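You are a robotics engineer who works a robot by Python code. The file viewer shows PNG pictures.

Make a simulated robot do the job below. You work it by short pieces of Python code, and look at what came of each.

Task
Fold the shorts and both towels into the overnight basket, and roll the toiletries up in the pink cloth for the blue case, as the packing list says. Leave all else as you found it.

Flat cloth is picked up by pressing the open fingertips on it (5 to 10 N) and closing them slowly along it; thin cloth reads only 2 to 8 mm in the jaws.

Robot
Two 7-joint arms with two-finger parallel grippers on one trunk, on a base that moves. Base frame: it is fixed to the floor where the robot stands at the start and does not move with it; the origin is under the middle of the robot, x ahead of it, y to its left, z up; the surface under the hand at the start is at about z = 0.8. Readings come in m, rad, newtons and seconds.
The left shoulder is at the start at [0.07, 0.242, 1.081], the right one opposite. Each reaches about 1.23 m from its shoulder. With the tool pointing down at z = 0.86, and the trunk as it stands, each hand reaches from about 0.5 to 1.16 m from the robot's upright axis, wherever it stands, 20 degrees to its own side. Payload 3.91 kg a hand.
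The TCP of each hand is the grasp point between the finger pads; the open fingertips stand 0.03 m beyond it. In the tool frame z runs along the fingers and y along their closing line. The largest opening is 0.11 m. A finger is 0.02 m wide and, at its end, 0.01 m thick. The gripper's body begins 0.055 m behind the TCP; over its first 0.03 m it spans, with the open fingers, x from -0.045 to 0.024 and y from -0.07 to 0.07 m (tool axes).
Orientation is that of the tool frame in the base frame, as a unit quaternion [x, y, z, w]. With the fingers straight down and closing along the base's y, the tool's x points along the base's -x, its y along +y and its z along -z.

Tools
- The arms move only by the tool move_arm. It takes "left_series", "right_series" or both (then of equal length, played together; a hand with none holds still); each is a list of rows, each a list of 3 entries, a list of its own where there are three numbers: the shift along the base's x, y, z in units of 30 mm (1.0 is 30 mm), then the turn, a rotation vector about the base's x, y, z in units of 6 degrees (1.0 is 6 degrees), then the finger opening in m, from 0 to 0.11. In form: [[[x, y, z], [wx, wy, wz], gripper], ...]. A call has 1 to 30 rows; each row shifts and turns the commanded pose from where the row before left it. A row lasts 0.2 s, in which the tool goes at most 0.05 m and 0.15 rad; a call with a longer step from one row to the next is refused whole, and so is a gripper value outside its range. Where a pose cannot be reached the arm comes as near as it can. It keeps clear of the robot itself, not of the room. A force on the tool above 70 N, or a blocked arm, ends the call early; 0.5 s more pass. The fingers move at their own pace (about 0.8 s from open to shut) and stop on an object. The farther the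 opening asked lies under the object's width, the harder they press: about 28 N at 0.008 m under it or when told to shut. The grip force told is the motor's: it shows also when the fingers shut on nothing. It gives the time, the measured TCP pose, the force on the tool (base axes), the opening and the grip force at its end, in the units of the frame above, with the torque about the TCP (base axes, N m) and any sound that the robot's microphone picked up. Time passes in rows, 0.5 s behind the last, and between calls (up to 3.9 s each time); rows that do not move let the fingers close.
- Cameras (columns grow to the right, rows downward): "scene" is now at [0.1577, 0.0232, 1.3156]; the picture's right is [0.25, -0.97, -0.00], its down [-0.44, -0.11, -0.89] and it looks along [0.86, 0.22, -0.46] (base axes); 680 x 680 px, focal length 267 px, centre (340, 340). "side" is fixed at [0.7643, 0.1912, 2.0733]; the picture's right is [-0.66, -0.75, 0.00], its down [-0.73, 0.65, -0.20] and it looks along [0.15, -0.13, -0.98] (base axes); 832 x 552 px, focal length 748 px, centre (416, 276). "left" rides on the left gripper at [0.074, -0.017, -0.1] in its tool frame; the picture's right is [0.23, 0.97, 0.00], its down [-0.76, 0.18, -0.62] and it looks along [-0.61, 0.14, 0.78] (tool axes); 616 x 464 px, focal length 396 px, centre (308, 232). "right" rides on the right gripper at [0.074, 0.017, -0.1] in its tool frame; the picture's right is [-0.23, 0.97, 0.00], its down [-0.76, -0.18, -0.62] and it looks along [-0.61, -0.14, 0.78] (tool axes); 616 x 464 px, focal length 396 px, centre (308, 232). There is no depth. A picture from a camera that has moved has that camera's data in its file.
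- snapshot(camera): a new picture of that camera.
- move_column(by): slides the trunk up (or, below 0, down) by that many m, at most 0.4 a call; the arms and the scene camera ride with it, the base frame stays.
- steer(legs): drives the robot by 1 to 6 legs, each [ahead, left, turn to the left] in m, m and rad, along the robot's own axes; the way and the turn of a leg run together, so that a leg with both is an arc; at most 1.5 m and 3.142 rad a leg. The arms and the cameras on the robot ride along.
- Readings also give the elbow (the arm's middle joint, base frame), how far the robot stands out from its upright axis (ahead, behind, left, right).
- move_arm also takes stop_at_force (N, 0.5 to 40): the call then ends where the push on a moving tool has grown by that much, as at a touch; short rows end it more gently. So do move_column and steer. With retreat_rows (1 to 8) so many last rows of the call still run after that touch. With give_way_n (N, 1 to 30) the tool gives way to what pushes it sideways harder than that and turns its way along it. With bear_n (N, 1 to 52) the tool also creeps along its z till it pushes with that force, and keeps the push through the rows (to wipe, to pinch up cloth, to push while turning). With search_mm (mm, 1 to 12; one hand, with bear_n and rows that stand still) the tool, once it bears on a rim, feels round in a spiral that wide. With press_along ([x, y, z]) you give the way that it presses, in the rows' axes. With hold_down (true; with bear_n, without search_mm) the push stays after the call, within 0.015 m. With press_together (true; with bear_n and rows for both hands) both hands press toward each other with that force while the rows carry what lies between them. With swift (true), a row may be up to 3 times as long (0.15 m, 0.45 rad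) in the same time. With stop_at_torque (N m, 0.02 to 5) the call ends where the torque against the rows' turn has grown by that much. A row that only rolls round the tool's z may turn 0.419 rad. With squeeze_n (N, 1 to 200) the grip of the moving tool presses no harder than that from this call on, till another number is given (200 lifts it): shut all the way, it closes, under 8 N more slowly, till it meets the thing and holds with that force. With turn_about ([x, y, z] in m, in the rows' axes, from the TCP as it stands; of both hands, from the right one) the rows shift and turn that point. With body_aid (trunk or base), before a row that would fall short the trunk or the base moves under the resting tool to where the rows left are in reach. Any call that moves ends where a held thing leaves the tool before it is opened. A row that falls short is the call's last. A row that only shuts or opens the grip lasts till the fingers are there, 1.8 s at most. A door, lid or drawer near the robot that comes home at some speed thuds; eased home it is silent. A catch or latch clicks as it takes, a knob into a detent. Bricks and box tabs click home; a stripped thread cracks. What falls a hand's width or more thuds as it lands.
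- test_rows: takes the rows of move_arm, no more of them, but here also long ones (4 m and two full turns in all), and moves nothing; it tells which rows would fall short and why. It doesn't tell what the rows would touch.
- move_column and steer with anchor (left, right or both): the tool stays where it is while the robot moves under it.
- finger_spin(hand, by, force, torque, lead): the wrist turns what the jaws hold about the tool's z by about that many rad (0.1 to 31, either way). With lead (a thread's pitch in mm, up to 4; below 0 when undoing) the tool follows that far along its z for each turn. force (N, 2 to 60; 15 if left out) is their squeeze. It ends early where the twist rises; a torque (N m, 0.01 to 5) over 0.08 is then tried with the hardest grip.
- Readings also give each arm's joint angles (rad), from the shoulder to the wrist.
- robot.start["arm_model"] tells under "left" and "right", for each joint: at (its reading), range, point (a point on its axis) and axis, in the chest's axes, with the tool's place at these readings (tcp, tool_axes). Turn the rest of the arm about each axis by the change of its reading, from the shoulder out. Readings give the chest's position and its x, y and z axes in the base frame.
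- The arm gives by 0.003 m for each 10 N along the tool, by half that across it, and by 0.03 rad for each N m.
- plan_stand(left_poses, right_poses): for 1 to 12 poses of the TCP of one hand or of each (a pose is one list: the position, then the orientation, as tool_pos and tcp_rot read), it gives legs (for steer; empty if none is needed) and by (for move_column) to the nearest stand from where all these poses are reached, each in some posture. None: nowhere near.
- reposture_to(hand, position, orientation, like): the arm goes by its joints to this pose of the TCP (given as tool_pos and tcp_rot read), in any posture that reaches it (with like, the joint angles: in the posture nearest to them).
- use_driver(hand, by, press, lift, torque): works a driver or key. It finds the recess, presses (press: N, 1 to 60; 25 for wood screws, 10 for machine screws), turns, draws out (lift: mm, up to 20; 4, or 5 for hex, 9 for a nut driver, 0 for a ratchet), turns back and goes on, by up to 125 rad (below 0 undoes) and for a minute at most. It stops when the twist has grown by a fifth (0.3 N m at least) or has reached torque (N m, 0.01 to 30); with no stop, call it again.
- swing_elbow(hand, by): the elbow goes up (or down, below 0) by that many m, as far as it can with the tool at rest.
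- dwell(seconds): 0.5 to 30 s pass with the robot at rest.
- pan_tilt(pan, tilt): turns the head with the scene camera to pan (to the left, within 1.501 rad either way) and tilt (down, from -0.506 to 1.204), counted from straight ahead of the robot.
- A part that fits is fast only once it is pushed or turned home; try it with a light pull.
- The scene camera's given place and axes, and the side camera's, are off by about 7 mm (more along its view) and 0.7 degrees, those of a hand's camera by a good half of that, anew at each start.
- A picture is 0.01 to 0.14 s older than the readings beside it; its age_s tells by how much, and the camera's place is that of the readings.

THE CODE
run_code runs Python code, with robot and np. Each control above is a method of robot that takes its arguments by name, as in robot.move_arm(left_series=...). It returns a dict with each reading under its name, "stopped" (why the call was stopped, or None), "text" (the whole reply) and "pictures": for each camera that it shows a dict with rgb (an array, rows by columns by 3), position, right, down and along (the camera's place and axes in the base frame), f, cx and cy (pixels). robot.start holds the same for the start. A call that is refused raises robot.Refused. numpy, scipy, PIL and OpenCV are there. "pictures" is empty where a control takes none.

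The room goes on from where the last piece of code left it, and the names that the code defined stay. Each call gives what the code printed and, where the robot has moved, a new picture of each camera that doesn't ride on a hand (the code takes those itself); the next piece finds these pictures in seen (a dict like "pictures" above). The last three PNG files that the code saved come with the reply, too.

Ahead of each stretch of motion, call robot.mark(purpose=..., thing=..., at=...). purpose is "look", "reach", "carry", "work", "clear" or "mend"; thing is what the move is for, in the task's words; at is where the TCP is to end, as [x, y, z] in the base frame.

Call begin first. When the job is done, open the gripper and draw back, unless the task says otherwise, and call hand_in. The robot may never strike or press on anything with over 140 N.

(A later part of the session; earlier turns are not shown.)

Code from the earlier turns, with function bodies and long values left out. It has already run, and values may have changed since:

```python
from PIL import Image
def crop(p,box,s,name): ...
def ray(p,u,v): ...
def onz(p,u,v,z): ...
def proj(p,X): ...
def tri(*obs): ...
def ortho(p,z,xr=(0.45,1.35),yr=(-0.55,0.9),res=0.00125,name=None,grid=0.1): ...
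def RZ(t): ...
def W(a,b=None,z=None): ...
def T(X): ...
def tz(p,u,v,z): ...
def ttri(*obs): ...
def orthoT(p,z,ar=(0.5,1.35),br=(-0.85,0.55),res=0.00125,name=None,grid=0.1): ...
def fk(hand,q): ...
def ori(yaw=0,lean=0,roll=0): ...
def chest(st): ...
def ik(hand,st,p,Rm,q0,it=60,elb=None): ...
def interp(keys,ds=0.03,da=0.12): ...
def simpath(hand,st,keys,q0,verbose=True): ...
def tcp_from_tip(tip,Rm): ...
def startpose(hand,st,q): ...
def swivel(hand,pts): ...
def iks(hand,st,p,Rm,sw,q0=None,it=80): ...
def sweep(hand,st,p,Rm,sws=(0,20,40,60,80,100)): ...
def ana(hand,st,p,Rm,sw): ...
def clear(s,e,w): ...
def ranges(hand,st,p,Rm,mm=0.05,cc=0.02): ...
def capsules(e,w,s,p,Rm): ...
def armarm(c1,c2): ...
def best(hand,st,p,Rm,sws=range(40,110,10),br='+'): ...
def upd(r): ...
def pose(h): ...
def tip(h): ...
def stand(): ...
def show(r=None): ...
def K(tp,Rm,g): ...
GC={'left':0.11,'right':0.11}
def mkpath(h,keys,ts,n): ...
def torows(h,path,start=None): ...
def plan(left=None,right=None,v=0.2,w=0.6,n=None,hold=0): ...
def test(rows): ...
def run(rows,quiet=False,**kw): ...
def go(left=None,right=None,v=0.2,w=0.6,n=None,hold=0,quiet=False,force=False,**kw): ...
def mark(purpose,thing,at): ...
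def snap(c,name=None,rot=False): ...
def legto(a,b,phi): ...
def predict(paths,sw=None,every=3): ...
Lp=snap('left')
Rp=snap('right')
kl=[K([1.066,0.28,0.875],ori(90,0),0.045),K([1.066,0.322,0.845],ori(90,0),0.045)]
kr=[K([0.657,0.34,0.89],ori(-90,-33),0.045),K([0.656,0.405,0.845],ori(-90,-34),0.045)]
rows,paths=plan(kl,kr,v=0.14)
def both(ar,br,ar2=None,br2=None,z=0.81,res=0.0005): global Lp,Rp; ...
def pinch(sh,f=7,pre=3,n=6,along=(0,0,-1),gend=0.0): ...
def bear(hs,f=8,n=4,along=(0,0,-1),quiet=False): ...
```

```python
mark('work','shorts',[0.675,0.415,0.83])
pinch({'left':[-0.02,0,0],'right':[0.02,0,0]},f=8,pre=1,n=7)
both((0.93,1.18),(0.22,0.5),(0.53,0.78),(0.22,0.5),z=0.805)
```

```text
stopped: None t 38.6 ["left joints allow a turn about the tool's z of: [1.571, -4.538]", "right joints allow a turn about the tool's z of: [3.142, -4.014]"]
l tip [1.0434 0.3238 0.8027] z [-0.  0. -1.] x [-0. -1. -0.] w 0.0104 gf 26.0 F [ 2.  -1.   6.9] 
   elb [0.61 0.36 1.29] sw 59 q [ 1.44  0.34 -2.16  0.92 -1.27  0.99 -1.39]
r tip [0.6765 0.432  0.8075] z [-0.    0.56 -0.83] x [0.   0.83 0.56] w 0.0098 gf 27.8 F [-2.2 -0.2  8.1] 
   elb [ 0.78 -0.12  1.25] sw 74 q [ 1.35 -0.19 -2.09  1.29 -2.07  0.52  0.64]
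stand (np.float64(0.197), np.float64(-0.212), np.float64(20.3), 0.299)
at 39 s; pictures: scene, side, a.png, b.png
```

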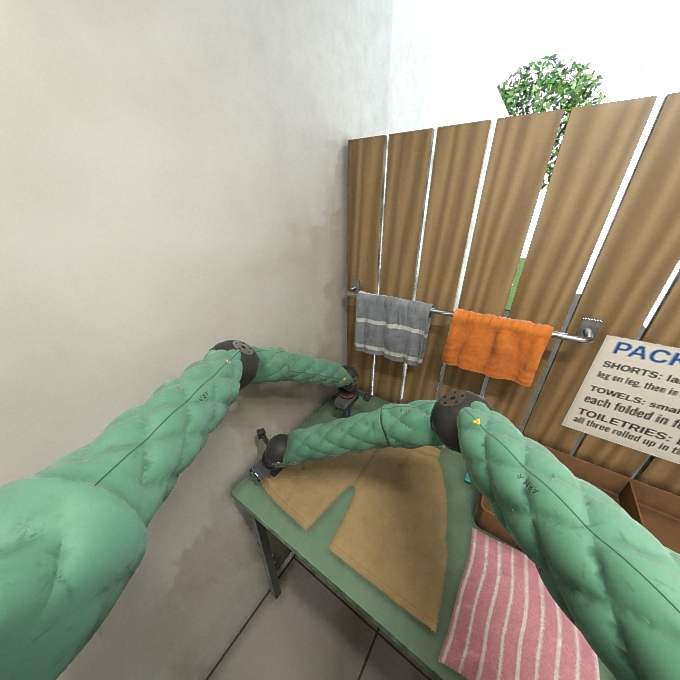

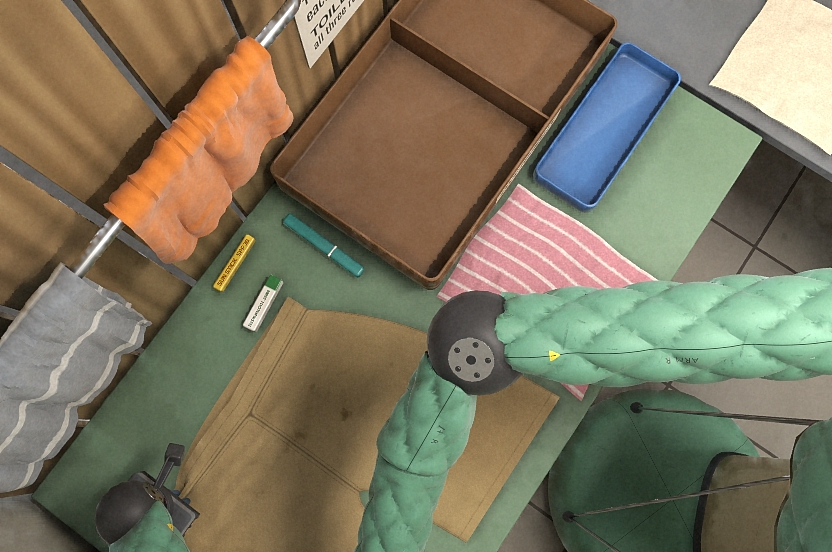

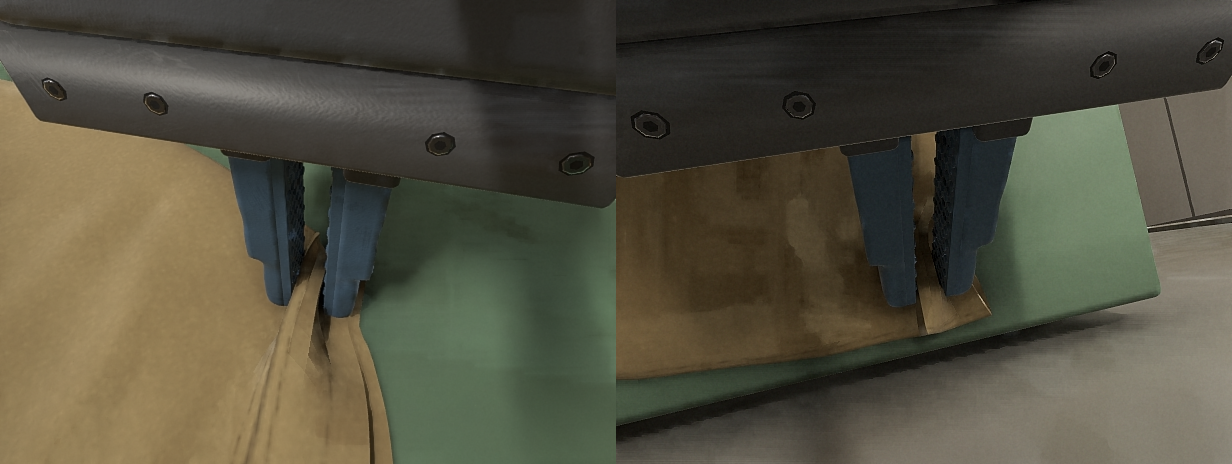

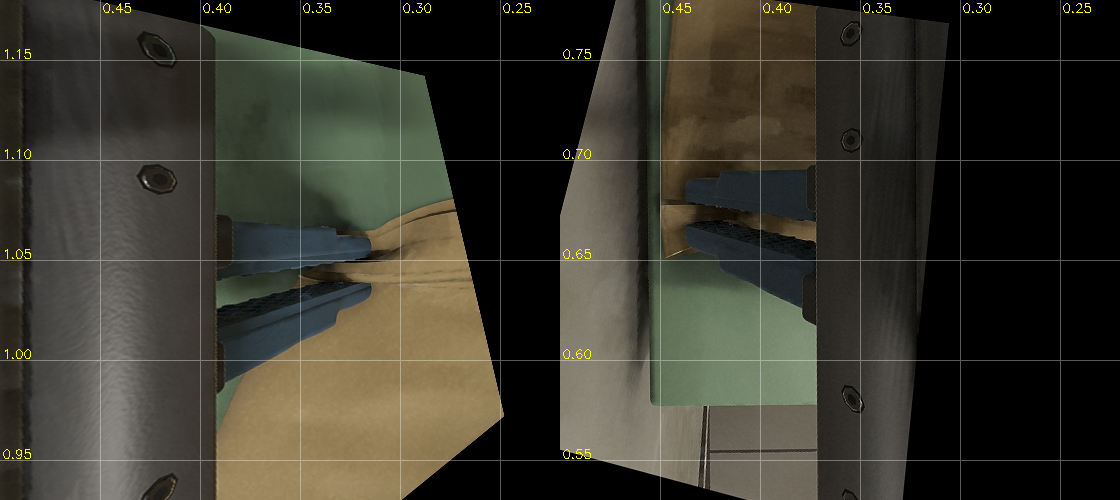

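```python
BC=0.143
def arc1(th):
    t=np.radians(th);f=th/180
    zl=0.803+0.85*0.181*np.sin(t)+0.035*f;zr=0.808+0.85*0.285*np.sin(t)+0.025*f
    return K([1.043,BC+0.181*np.cos(t),zl],ori(90,min(30,th*0.33)),0),K([0.678,BC+0.288*np.cos(t),zr],ori(-90,-34-28*f),0)
ks=[arc1(t) for t in (20,45,70,95,120,145,165)]
rows,paths=plan([k[0] for k in ks],[k[1] for k in ks],v=0.15);print(len(rows['left']),test(rows));predict(paths,every=2)
```

```text
26 every row is in reach
 0 | l m0.40 e[0.62 0.36 1.29] c0.03 | r m0.23 e[ 0.79 -0.12  1.25] c0.11 aa 0.08
 2 | l m0.40 e[0.62 0.36 1.32] c0.02 | r m0.27 e[ 0.8  -0.13  1.28] c0.12 aa 0.07
 4 | l m0.39 e[0.62 0.36 1.34] c0.02 | r m0.33 e[ 0.82 -0.16  1.31] c0.14 aa 0.07
 6 | l m0.38 e[0.62 0.36 1.37] c0.03 | r m0.42 e[ 0.85 -0.2   1.34] c0.19 aa 0.07
 8 | l m0.39 e[0.63 0.34 1.39] c0.04 | r m0.52 e[ 0.87 -0.25  1.37] c0.24 aa 0.08
10 | l m0.39 e[0.65 0.32 1.4 ] c0.06 | r m0.49 e[ 0.88 -0.32  1.39] c0.31 aa 0.08
12 | l m0.40 e[0.66 0.29 1.4 ] c0.09 | r m0.37 e[ 0.89 -0.39  1.4 ] c0.33 aa 0.09
14 | l m0.40 e[0.68 0.26 1.4 ] c0.13 | r m0.24 e[ 0.89 -0.47  1.4 ] c0.33 aa 0.11
16 | l m0.40 e[0.69 0.23 1.4 ] c0.16 | r m0.09 e[ 0.87 -0.56  1.38] c0.31 aa 0.14
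18 | l m0.40 e[0.7  0.2  1.39] c0.18 | r m-0.06 e[ 0.85 -0.63  1.35] c0.28 aa 0.17
20 | l m0.36 e[0.71 0.17 1.37] c0.21 | r m-0.21 e[ 0.81 -0.69  1.32] c0.23 aa 0.20
22 | l m0.32 e[0.71 0.15 1.35] c0.22 | r m-0.20 e[ 0.78 -0.73  1.29] c0.19 aa 0.22
24 | l m0.29 e[0.71 0.14 1.33] c0.20 | r m-0.03 e[ 0.76 -0.75  1.26] c0.15 aa 0.23
25 | l m0.28 e[0.71 0.13 1.33] c0.19 | r m0.06 e[ 0.75 -0.76  1.25] c0.13 aa 0.24
at 39 s; pictures: scene, side
```

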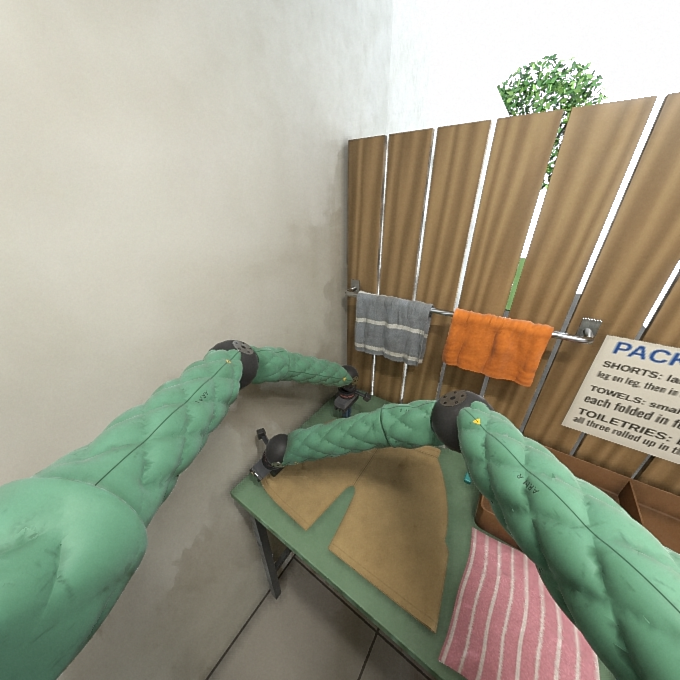

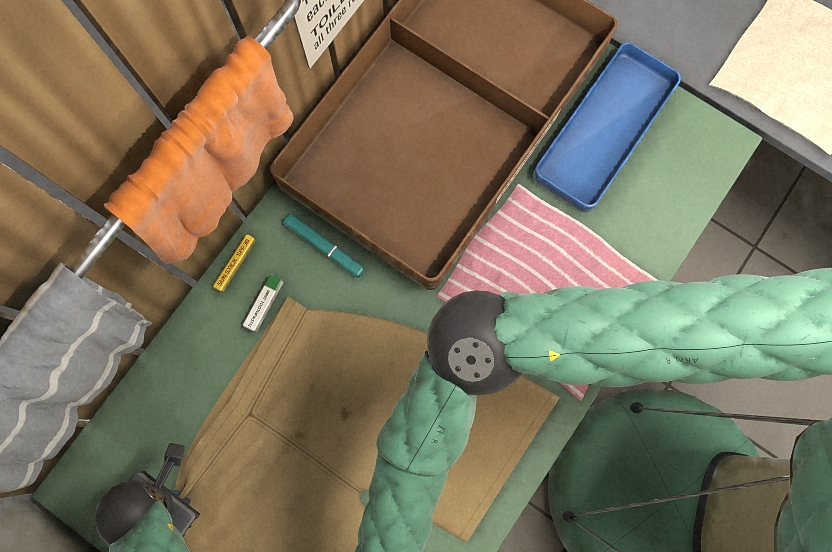

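```python
def arc1(th):
    t=np.radians(th);f=th/180
    zl=0.803+0.85*0.181*np.sin(t)+0.035*f;zr=0.808+0.85*0.285*np.sin(t)+0.025*f
    return K([1.045,BC+0.181*np.cos(t),zl],ori(90,min(30,th*0.45)),0),K([0.678,BC+0.288*np.cos(t),zr],ori(-90,-34-26*f),0)
ks=[arc1(t) for t in (20,45,70,95,115)]
mark('work','shorts',[0.678,0.0,1.06])
go([k[0] for k in ks],[k[1] for k in ks],v=0.15)
Lp=snap('left');Rp=snap('right');Image.fromarray(np.hstack([Lp['rgb'][::-1,::-1],Rp['rgb'][::-1,::-1]])).save('a.png')
```

```text
stopped: None t 43.5 ["left joints allow a turn about the tool's z of: [2.269, -3.665]", "right joints allow a turn about the tool's z of: [3.665, -4.189]"]
l tip [1.0439 0.0655 0.9628] z [-0.    0.5  -0.87] x [-0.   -0.87 -0.5 ] w 0.0102 gf 25.2 F [ 2.1  0.9 -0.9] 
   elb [0.69 0.23 1.4 ] sw 60 q [ 1.65  0.07 -2.15  1.26 -1.68  1.44 -0.69]
r tip [0.6785 0.021  1.0411] z [ 0.    0.77 -0.64] x [-0.    0.64  0.77] w 0.0094 gf 26.5 F [0.4 0.6 0.5] 
   elb [ 0.86 -0.59  1.32] sw 83 q [ 1.45  0.74 -1.93  2.38 -2.63  0.63  0.88]
stand (np.float64(0.197), np.float64(-0.213), np.float64(20.3), 0.299)
at 44 s; pictures: scene, side, a.png
```

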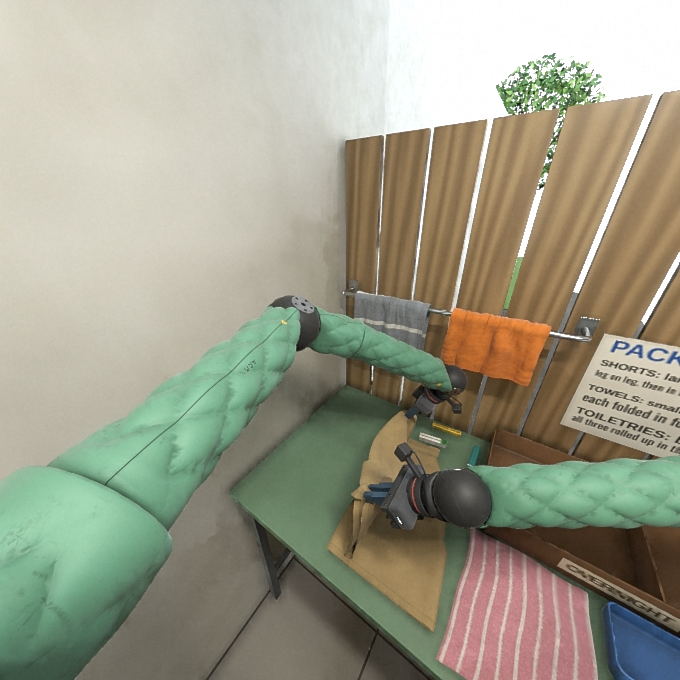

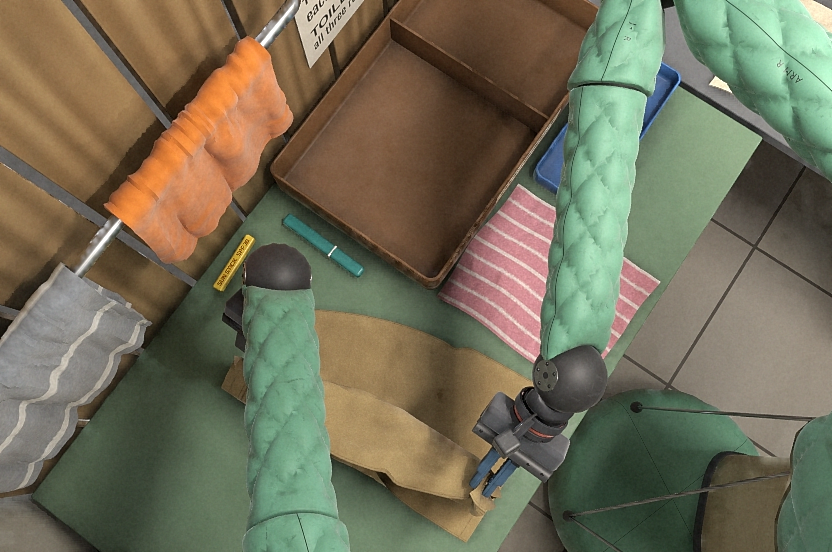

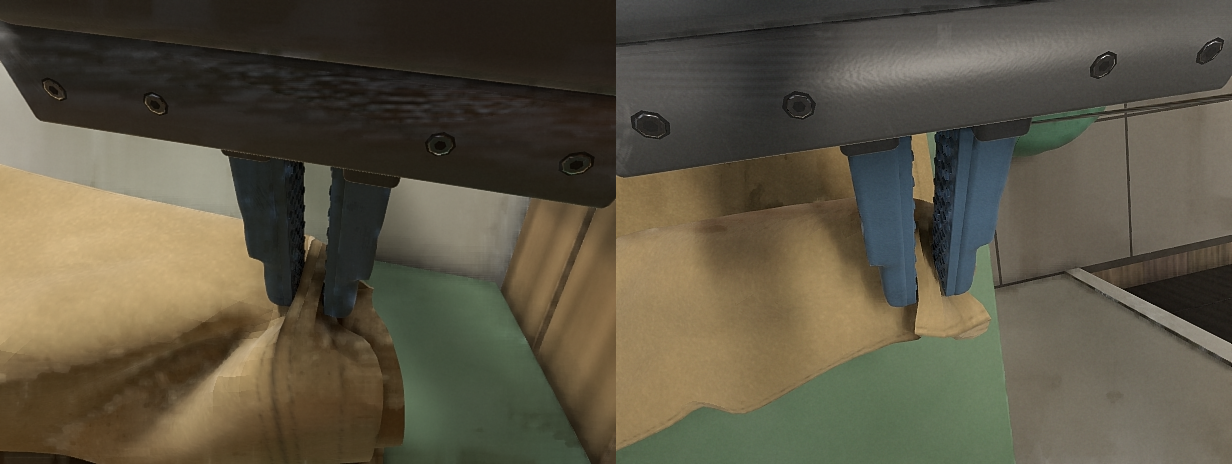

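```python
crop(seen['scene'],(300,390,480,640),4,'a.png');crop(seen['side'],(200,300,580,552),3,'b.png')
orthoT(seen['scene'],0.805,(0.5,1.2),(-0.3,0.4),0.001,'c.png',grid=0.05);
```

```text
at 44 s; pictures: a.png, b.png, c.png
```

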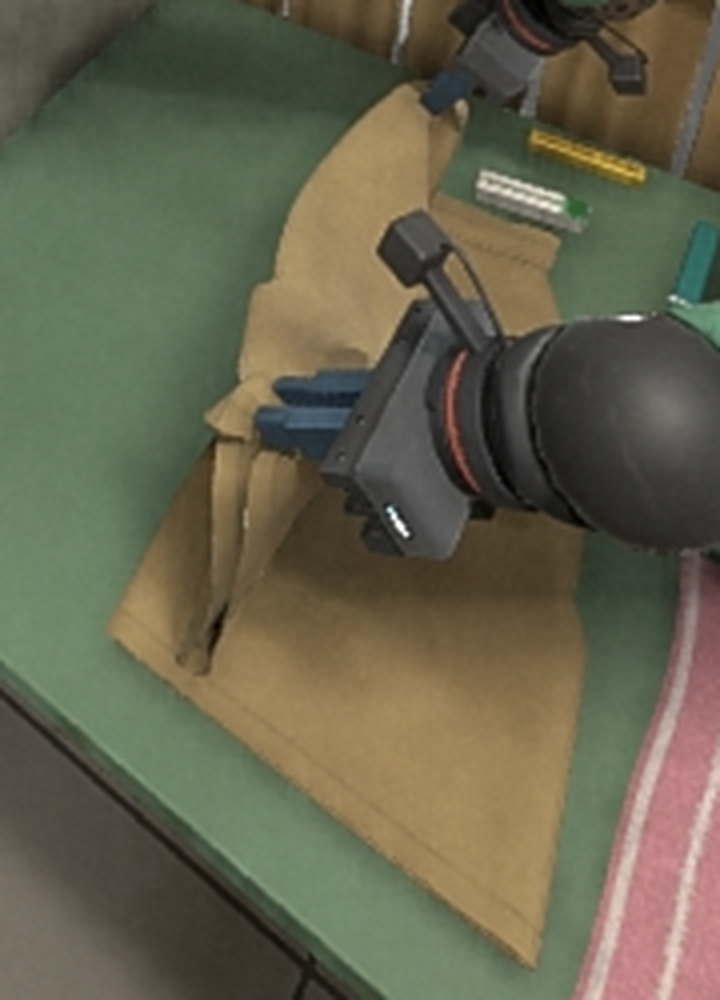

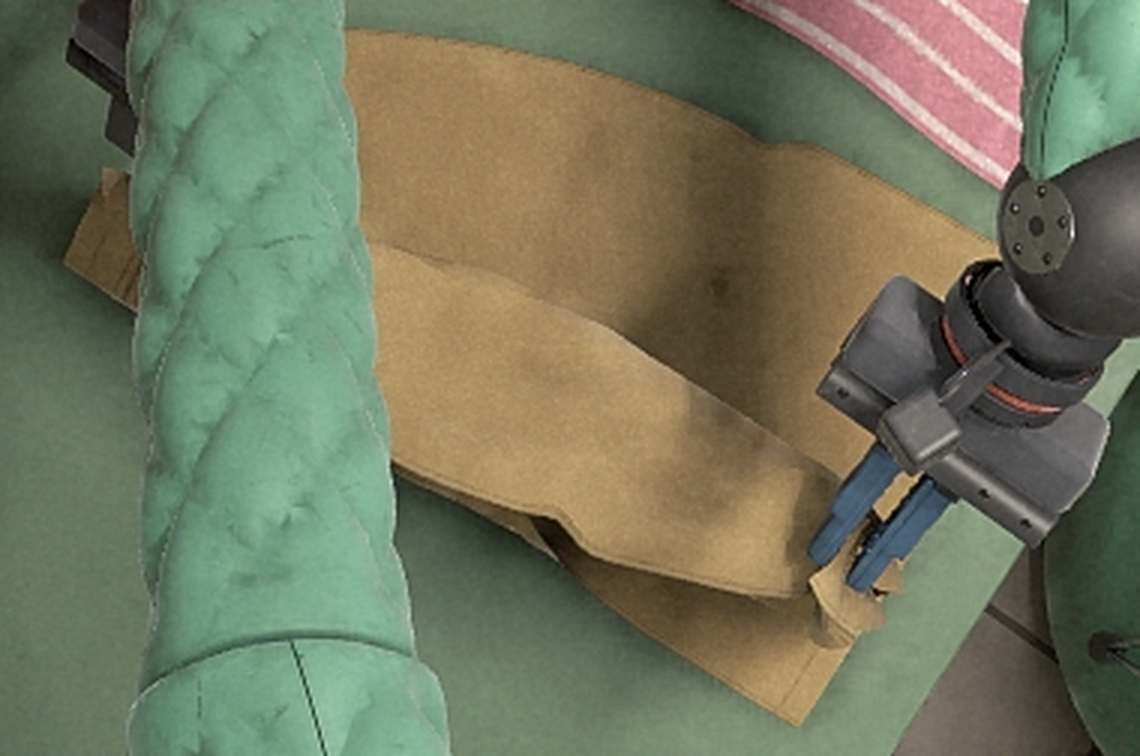

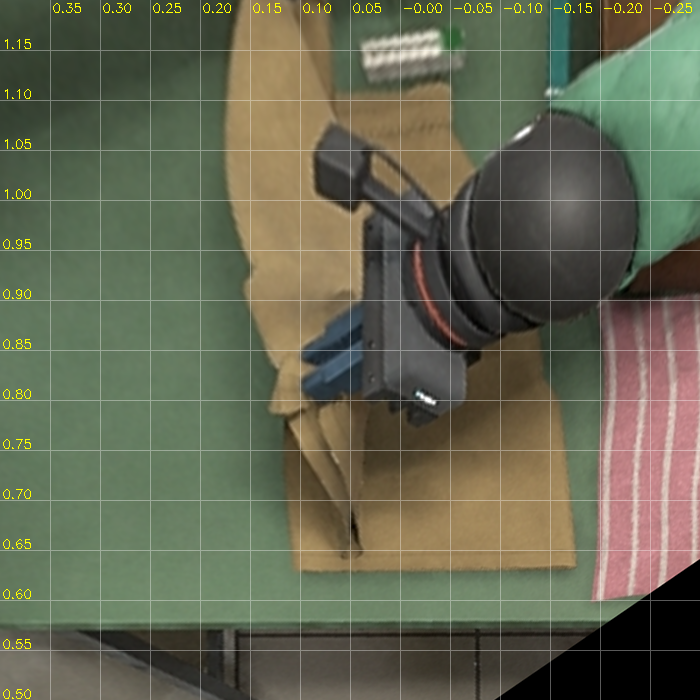

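```python
mark('work','shorts',[0.672,0.07,1.04])
go([K([1.047,0.11,0.972],ori(90,35),0),K([1.047,0.105,0.955],ori(90,40),0)],
   [K([0.675,0.115,1.068],ori(-90,-58),0),K([0.672,0.095,1.03],ori(-90,-66),0)],v=0.1)
crop(seen['scene'] if False else snap('scene'),(280,390,480,640),4,'a.png');crop(snap('side'),(200,300,580,552),3,'b.png')
orthoT(snap('scene'),0.805,(0.5,1.2),(-0.3,0.4),0.001,'c.png',grid=0.05);
```

```text
stopped: None t 46.1 ["left joints allow a turn about the tool's z of: [2.269, -3.84]", "right joints allow a turn about the tool's z of: [3.665, -3.84]"]
l tip [1.0469 0.1055 0.9547] z [-0.    0.65 -0.76] x [ 0.01 -0.76 -0.65] w 0.0102 gf 25.3 F [ 3.   0.9 -1.1] 
   elb [0.69 0.22 1.39] sw 56 q [ 1.63  0.04 -2.21  1.22 -1.77  1.52 -0.68]
r tip [0.672  0.0953 1.0295] z [ 0.    0.91 -0.41] x [0.   0.41 0.91] w 0.0094 gf 26.5 F [0.7 0.8 1.1] 
   elb [ 0.8  -0.59  1.14] sw 103 q [ 0.99  0.69 -1.56  2.26 -2.8   0.55  0.72]
stand (np.float64(0.197), np.float64(-0.212), np.float64(20.4), 0.299)
at 47 s; pictures: scene, side, a.png, b.png, c.png
```

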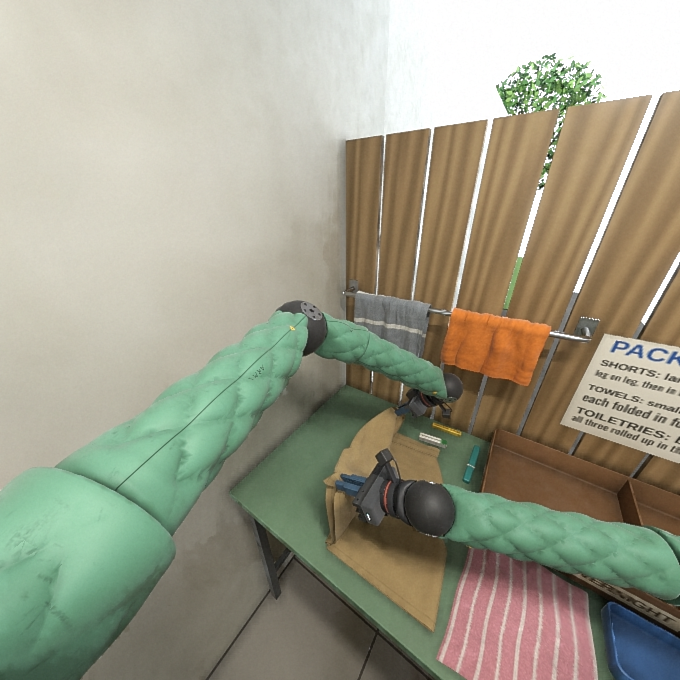

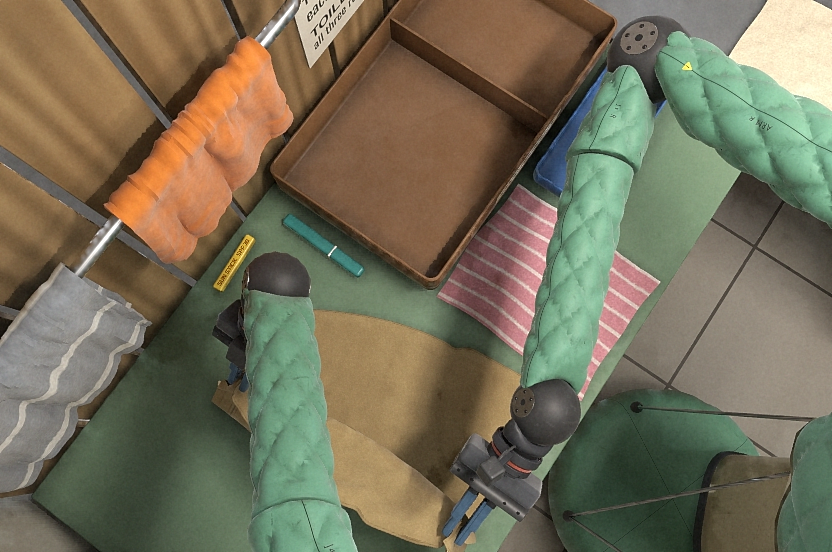

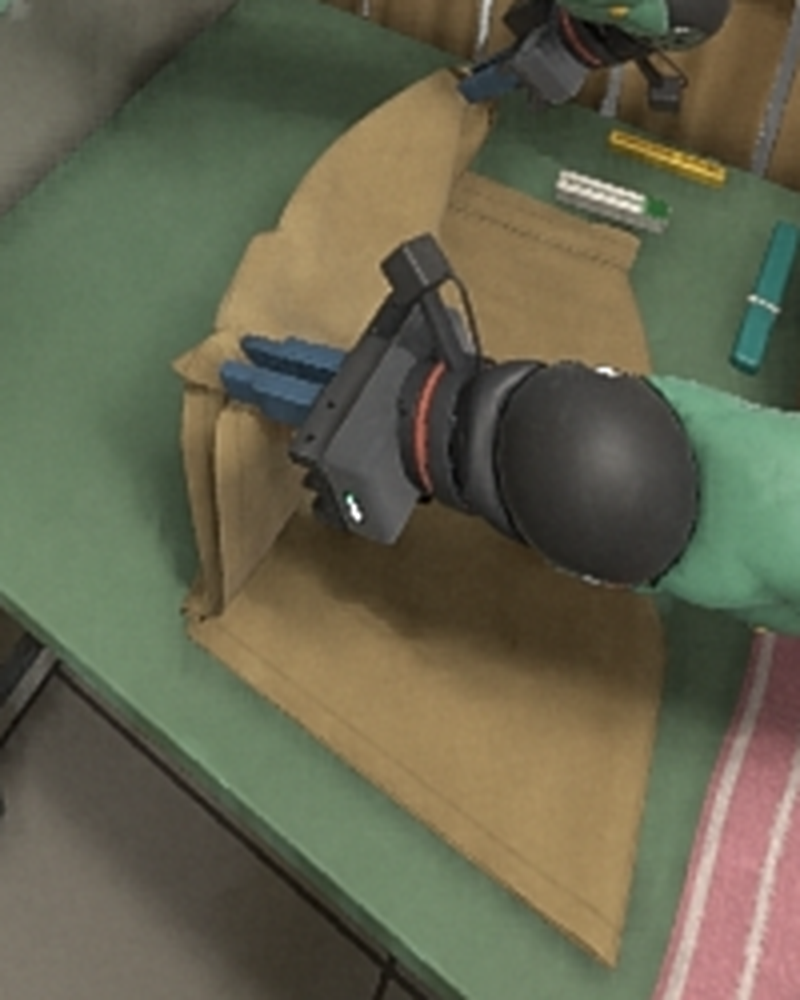

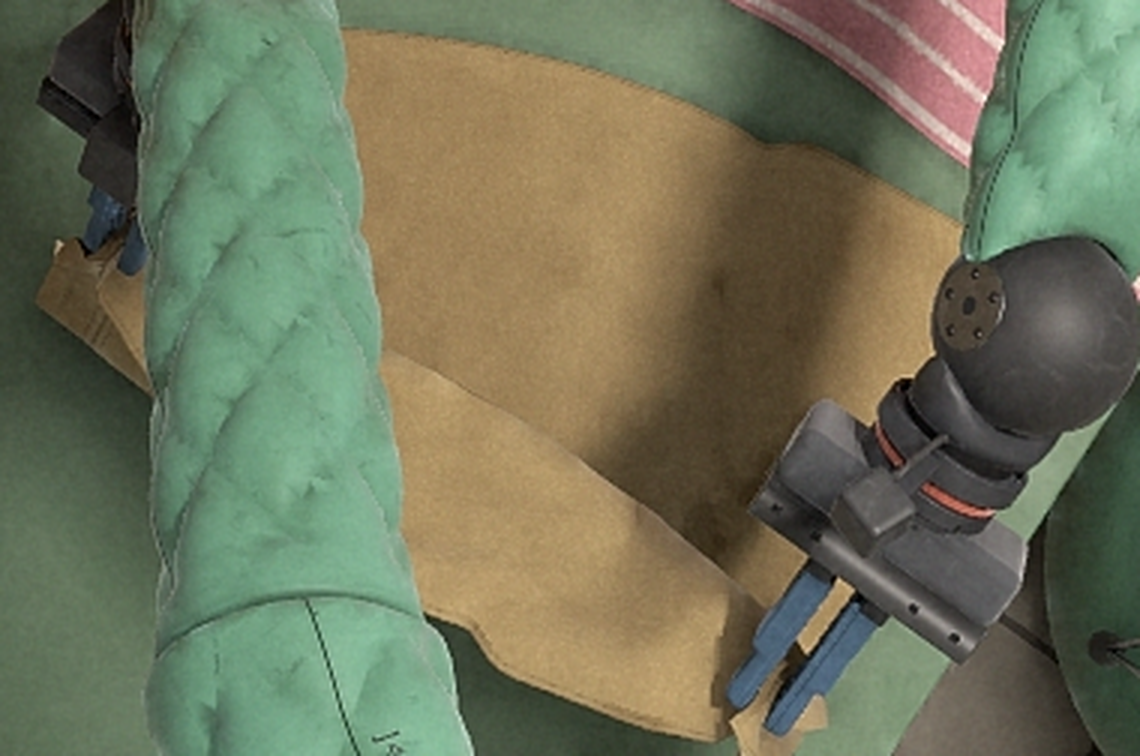

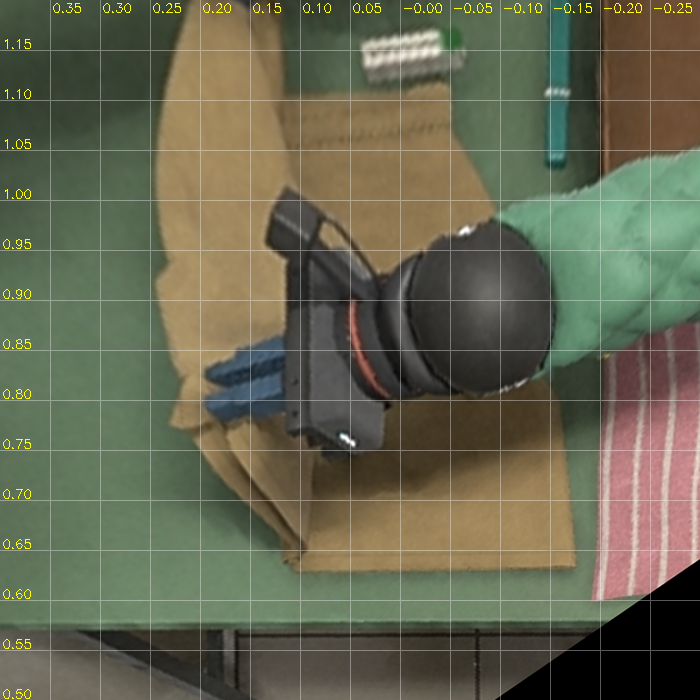

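```python
kl=[K([1.049,0.04,0.915],ori(90,38),0),K([1.052,-0.028,0.848],ori(90,30),0)]
kr=[K([0.67,-0.02,0.945],ori(-90,-64),0),K([0.668,-0.13,0.845],ori(-90,-60),0)]
rows,paths=plan(kl,kr,v=0.12);print(len(rows['left']),test(rows));predict(paths,every=4);predict(paths,sw={'right':125},every=4)
```

```text
13 every row is in reach
 0 | l m0.35 e[0.7  0.21 1.38] c0.18 | r m0.10 e[ 0.8  -0.6   1.14] c0.24 aa 0.14
 4 | l m0.34 e[0.71 0.18 1.36] c0.21 | r m0.16 e[ 0.74 -0.68  1.11] c0.19 aa 0.18
 8 | l m0.29 e[0.71 0.14 1.34] c0.19 | r m0.26 e[ 0.65 -0.76  1.09] c0.13 aa 0.23
12 | l m0.24 e[0.72 0.11 1.31] c0.16 | r m0.31 e[ 0.58 -0.8   1.07] c0.08 aa 0.25
12 | l m0.24 e[0.72 0.11 1.31] c0.16 | r m0.31 e[ 0.58 -0.8   1.07] c0.08 aa 0.25
 0 | l m0.35 e[0.7  0.21 1.38] c0.18 | r m0.25 e[ 0.69 -0.61  1.  ] c0.10 aa 0.14
 4 | l m0.34 e[0.71 0.18 1.36] c0.21 | r m0.23 e[ 0.62 -0.68  0.99] c0.09 aa 0.18
 8 | l m0.29 e[0.71 0.14 1.34] c0.19 | r m0.26 e[ 0.52 -0.74  0.98] c0.09 aa 0.23
12 | l m0.24 e[0.72 0.11 1.31] c0.16 | r m0.31 e[ 0.44 -0.77  0.98] c0.08 aa 0.25
12 | l m0.24 e[0.72 0.11 1.31] c0.16 | r m0.31 e[ 0.44 -0.77  0.98] c0.08 aa 0.25
at 47 s; pictures: scene, side
```

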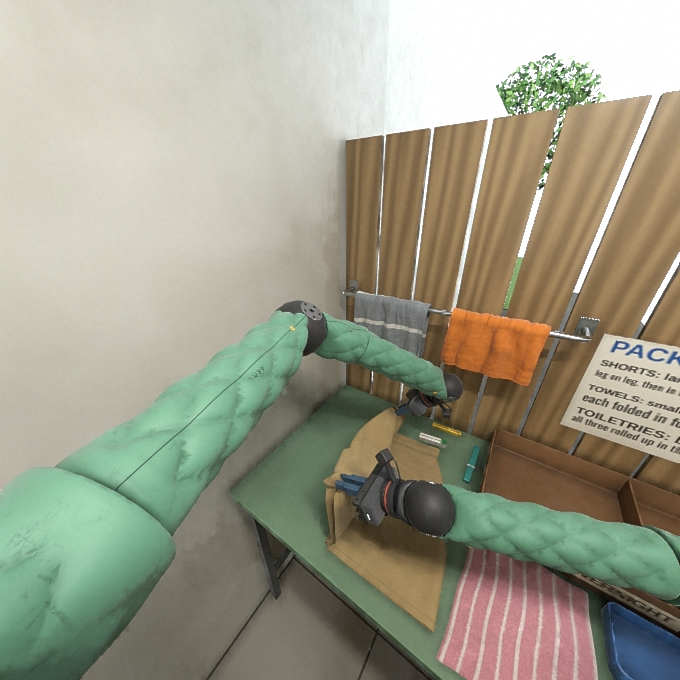

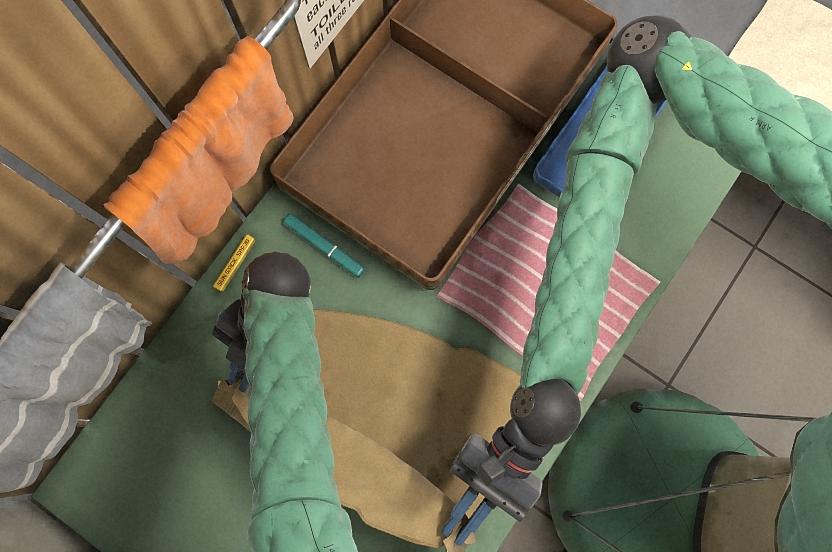

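```python
mark('work','shorts',[0.668,-0.156,0.86])
run(rows)
def views(ar=(0.5,1.25),br=(-0.3,0.4),z=0.805,res=0.00115,hands=True):
    global Sp,Dp,Lp,Rp
    Sp=snap('scene');Dp=snap('side')
    Image.fromarray(np.hstack([orthoT(Sp,z,ar,br,res,grid=0.05),orthoT(Dp,z,ar,br,res,grid=0.05)])).save('b.png')
    if hands:
        Lp=snap('left');Rp=snap('right');Image.fromarray(np.hstack([Lp['rgb'][::-1,::-1],Rp['rgb'][::-1,::-1]])).save('a.png')
views()
crop(Sp,(300,390,500,640),4,'c.png')
```

```text
stopped: None t 50.1 ["left joints allow a turn about the tool's z of: [2.269, -3.665]", "right joints allow a turn about the tool's z of: [4.189, -3.491]"]
l tip [ 1.0516 -0.0291  0.8476] z [ 0.    0.5  -0.87] x [-0.   -0.87 -0.5 ] w 0.0102 gf 26.0 F [ 0.5  0.3 -0.4] 
   elb [0.71 0.14 1.3 ] sw 63 q [ 1.46 -0.1  -2.15  1.04 -1.75  1.41 -0.67]
r tip [ 0.6691 -0.1301  0.8448] z [ 0.01  0.87 -0.5 ] x [-0.    0.5   0.87] w 0.0096 gf 27.2 F [2.3 1.4 1.4] 
   elb [ 0.64 -0.79  1.12] sw 94 q [ 0.47  1.05 -1.35  2.22 -2.5   0.26  0.04]
stand (np.float64(0.197), np.float64(-0.213), np.float64(20.3), 0.299)
at 50 s; pictures: scene, side, b.png, a.png, c.png
```

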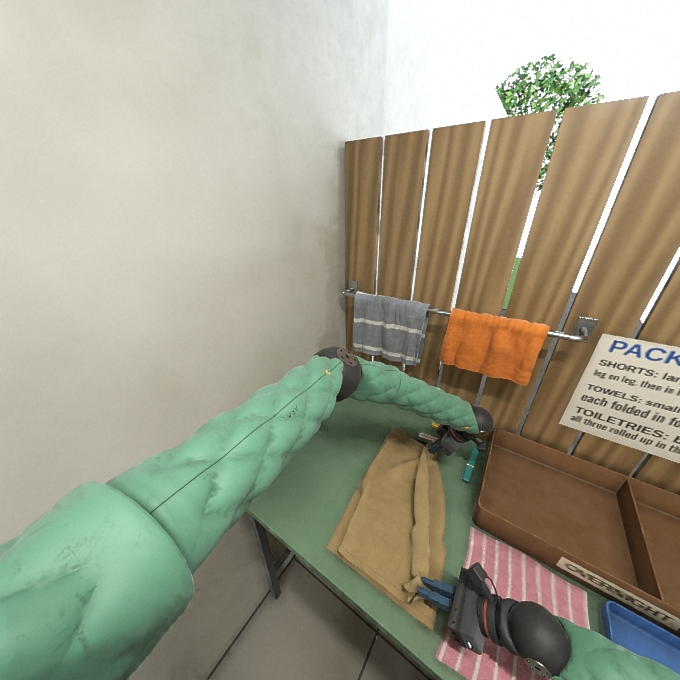

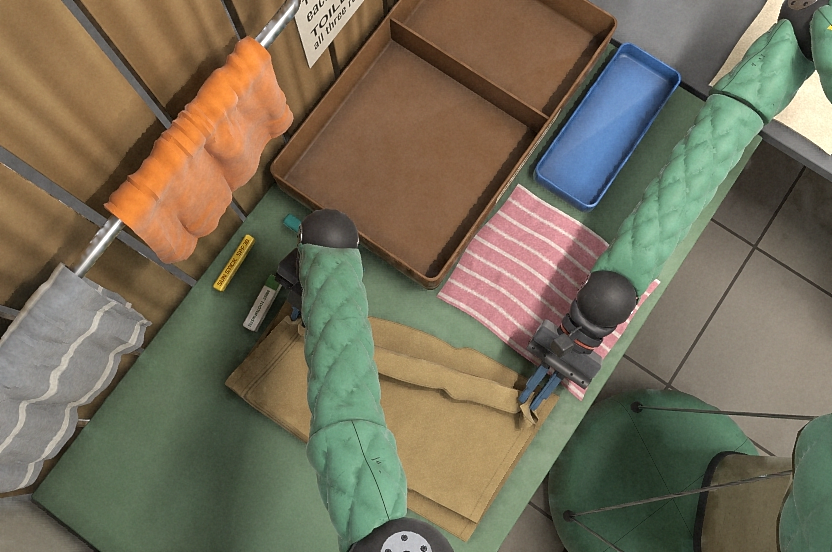

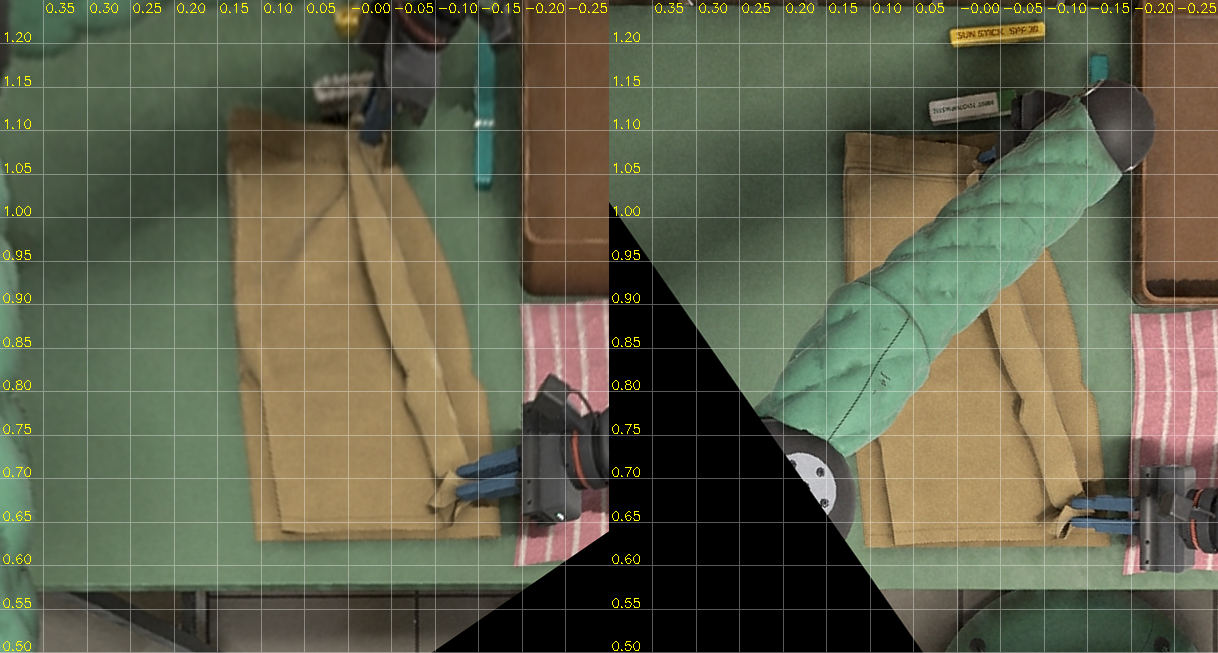

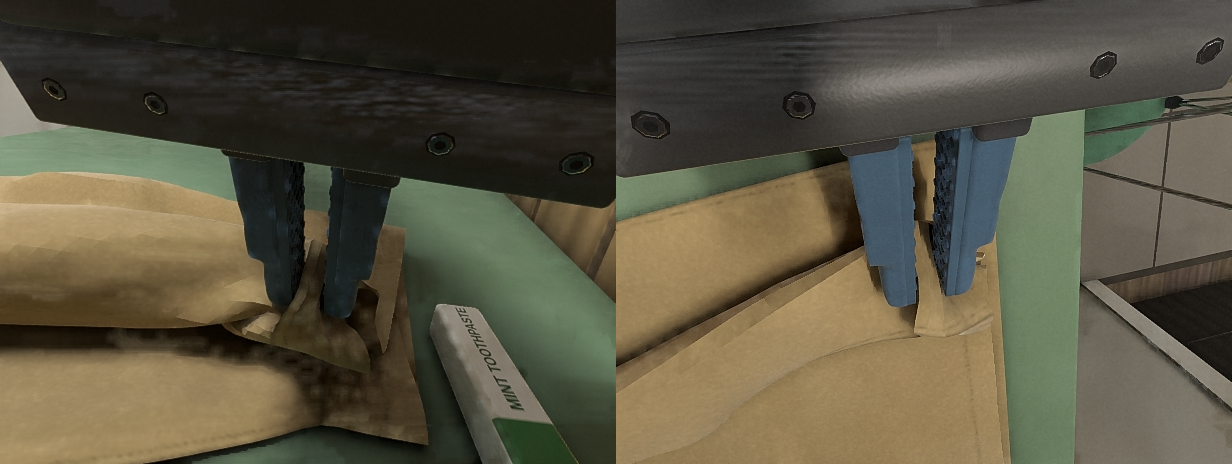

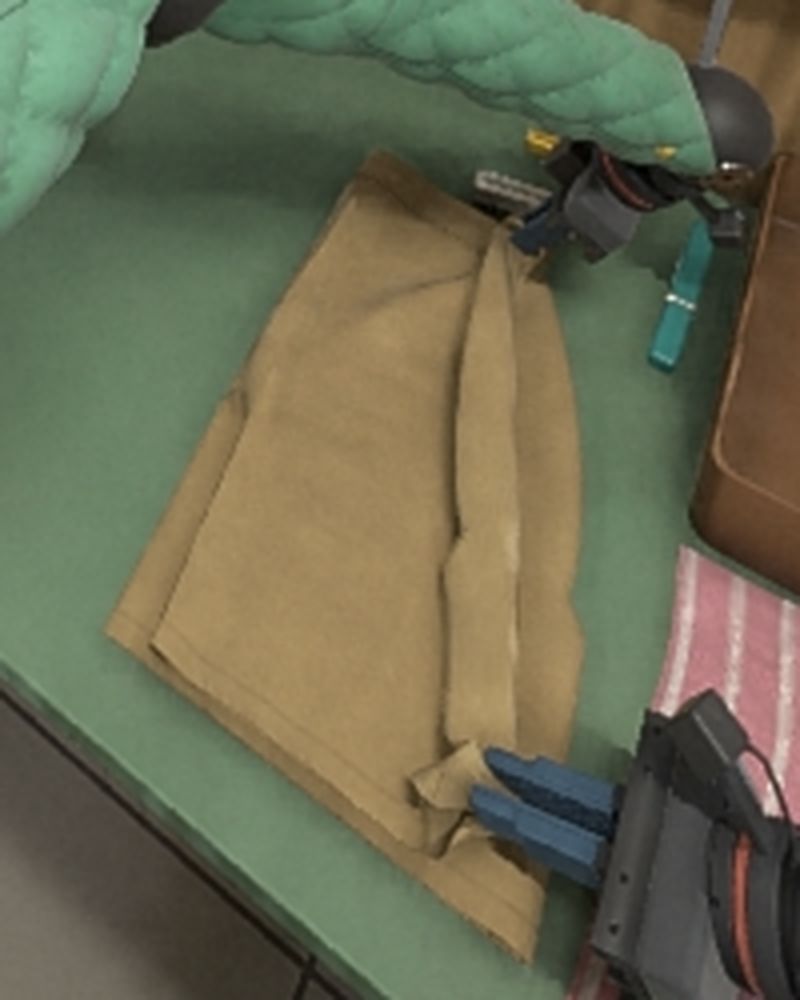

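```python
mark('clear','shorts',[0.655,-0.19,0.90])
go([K([1.052,-0.02,0.845],ori(90,30),0),K([1.062,-0.02,0.845],ori(90,30),0.04),K([1.062,-0.03,0.853],ori(90,28),0.04),K([1.06,-0.055,0.90],ori(90,20),0.04)],
   [K([0.668,-0.113,0.843],ori(-90,-60),0),K([0.657,-0.113,0.843],ori(-90,-60),0.04),K([0.657,-0.125,0.848],ori(-90,-60),0.04),K([0.657,-0.175,0.89],ori(-90,-52),0.04)],v=0.03,n=12)
views()
crop(Sp,(300,390,500,640),4,'c.png')
```

```text
stopped: None t 53.3 ["left joints allow a turn about the tool's z of: [2.269, -3.665]", "right joints allow a turn about the tool's z of: [4.014, -3.491]"]
l tip [ 1.0607 -0.0544  0.9005] z [-0.    0.34 -0.94] x [-0.   -0.94 -0.34] w 0.0402 gf 0.2 F [ 1.7  0.6 -0.3] 
   elb [0.7  0.17 1.33] sw 68 q [ 1.5  -0.05 -2.04  1.1  -1.67  1.37 -0.71]
r tip [ 0.6563 -0.1752  0.8902] z [-0.    0.79 -0.61] x [-0.    0.61  0.79] w 0.0397 gf 0.1 F [ 0.2 -0.   1.3] 
   elb [ 0.64 -0.83  1.17] sw 90 q [ 0.52  1.17 -1.35  2.36 -2.46  0.43  0.07]
stand (np.float64(0.197), np.float64(-0.213), np.float64(20.3), 0.3)
at 53 s; pictures: scene, side, b.png, a.png, c.png
```

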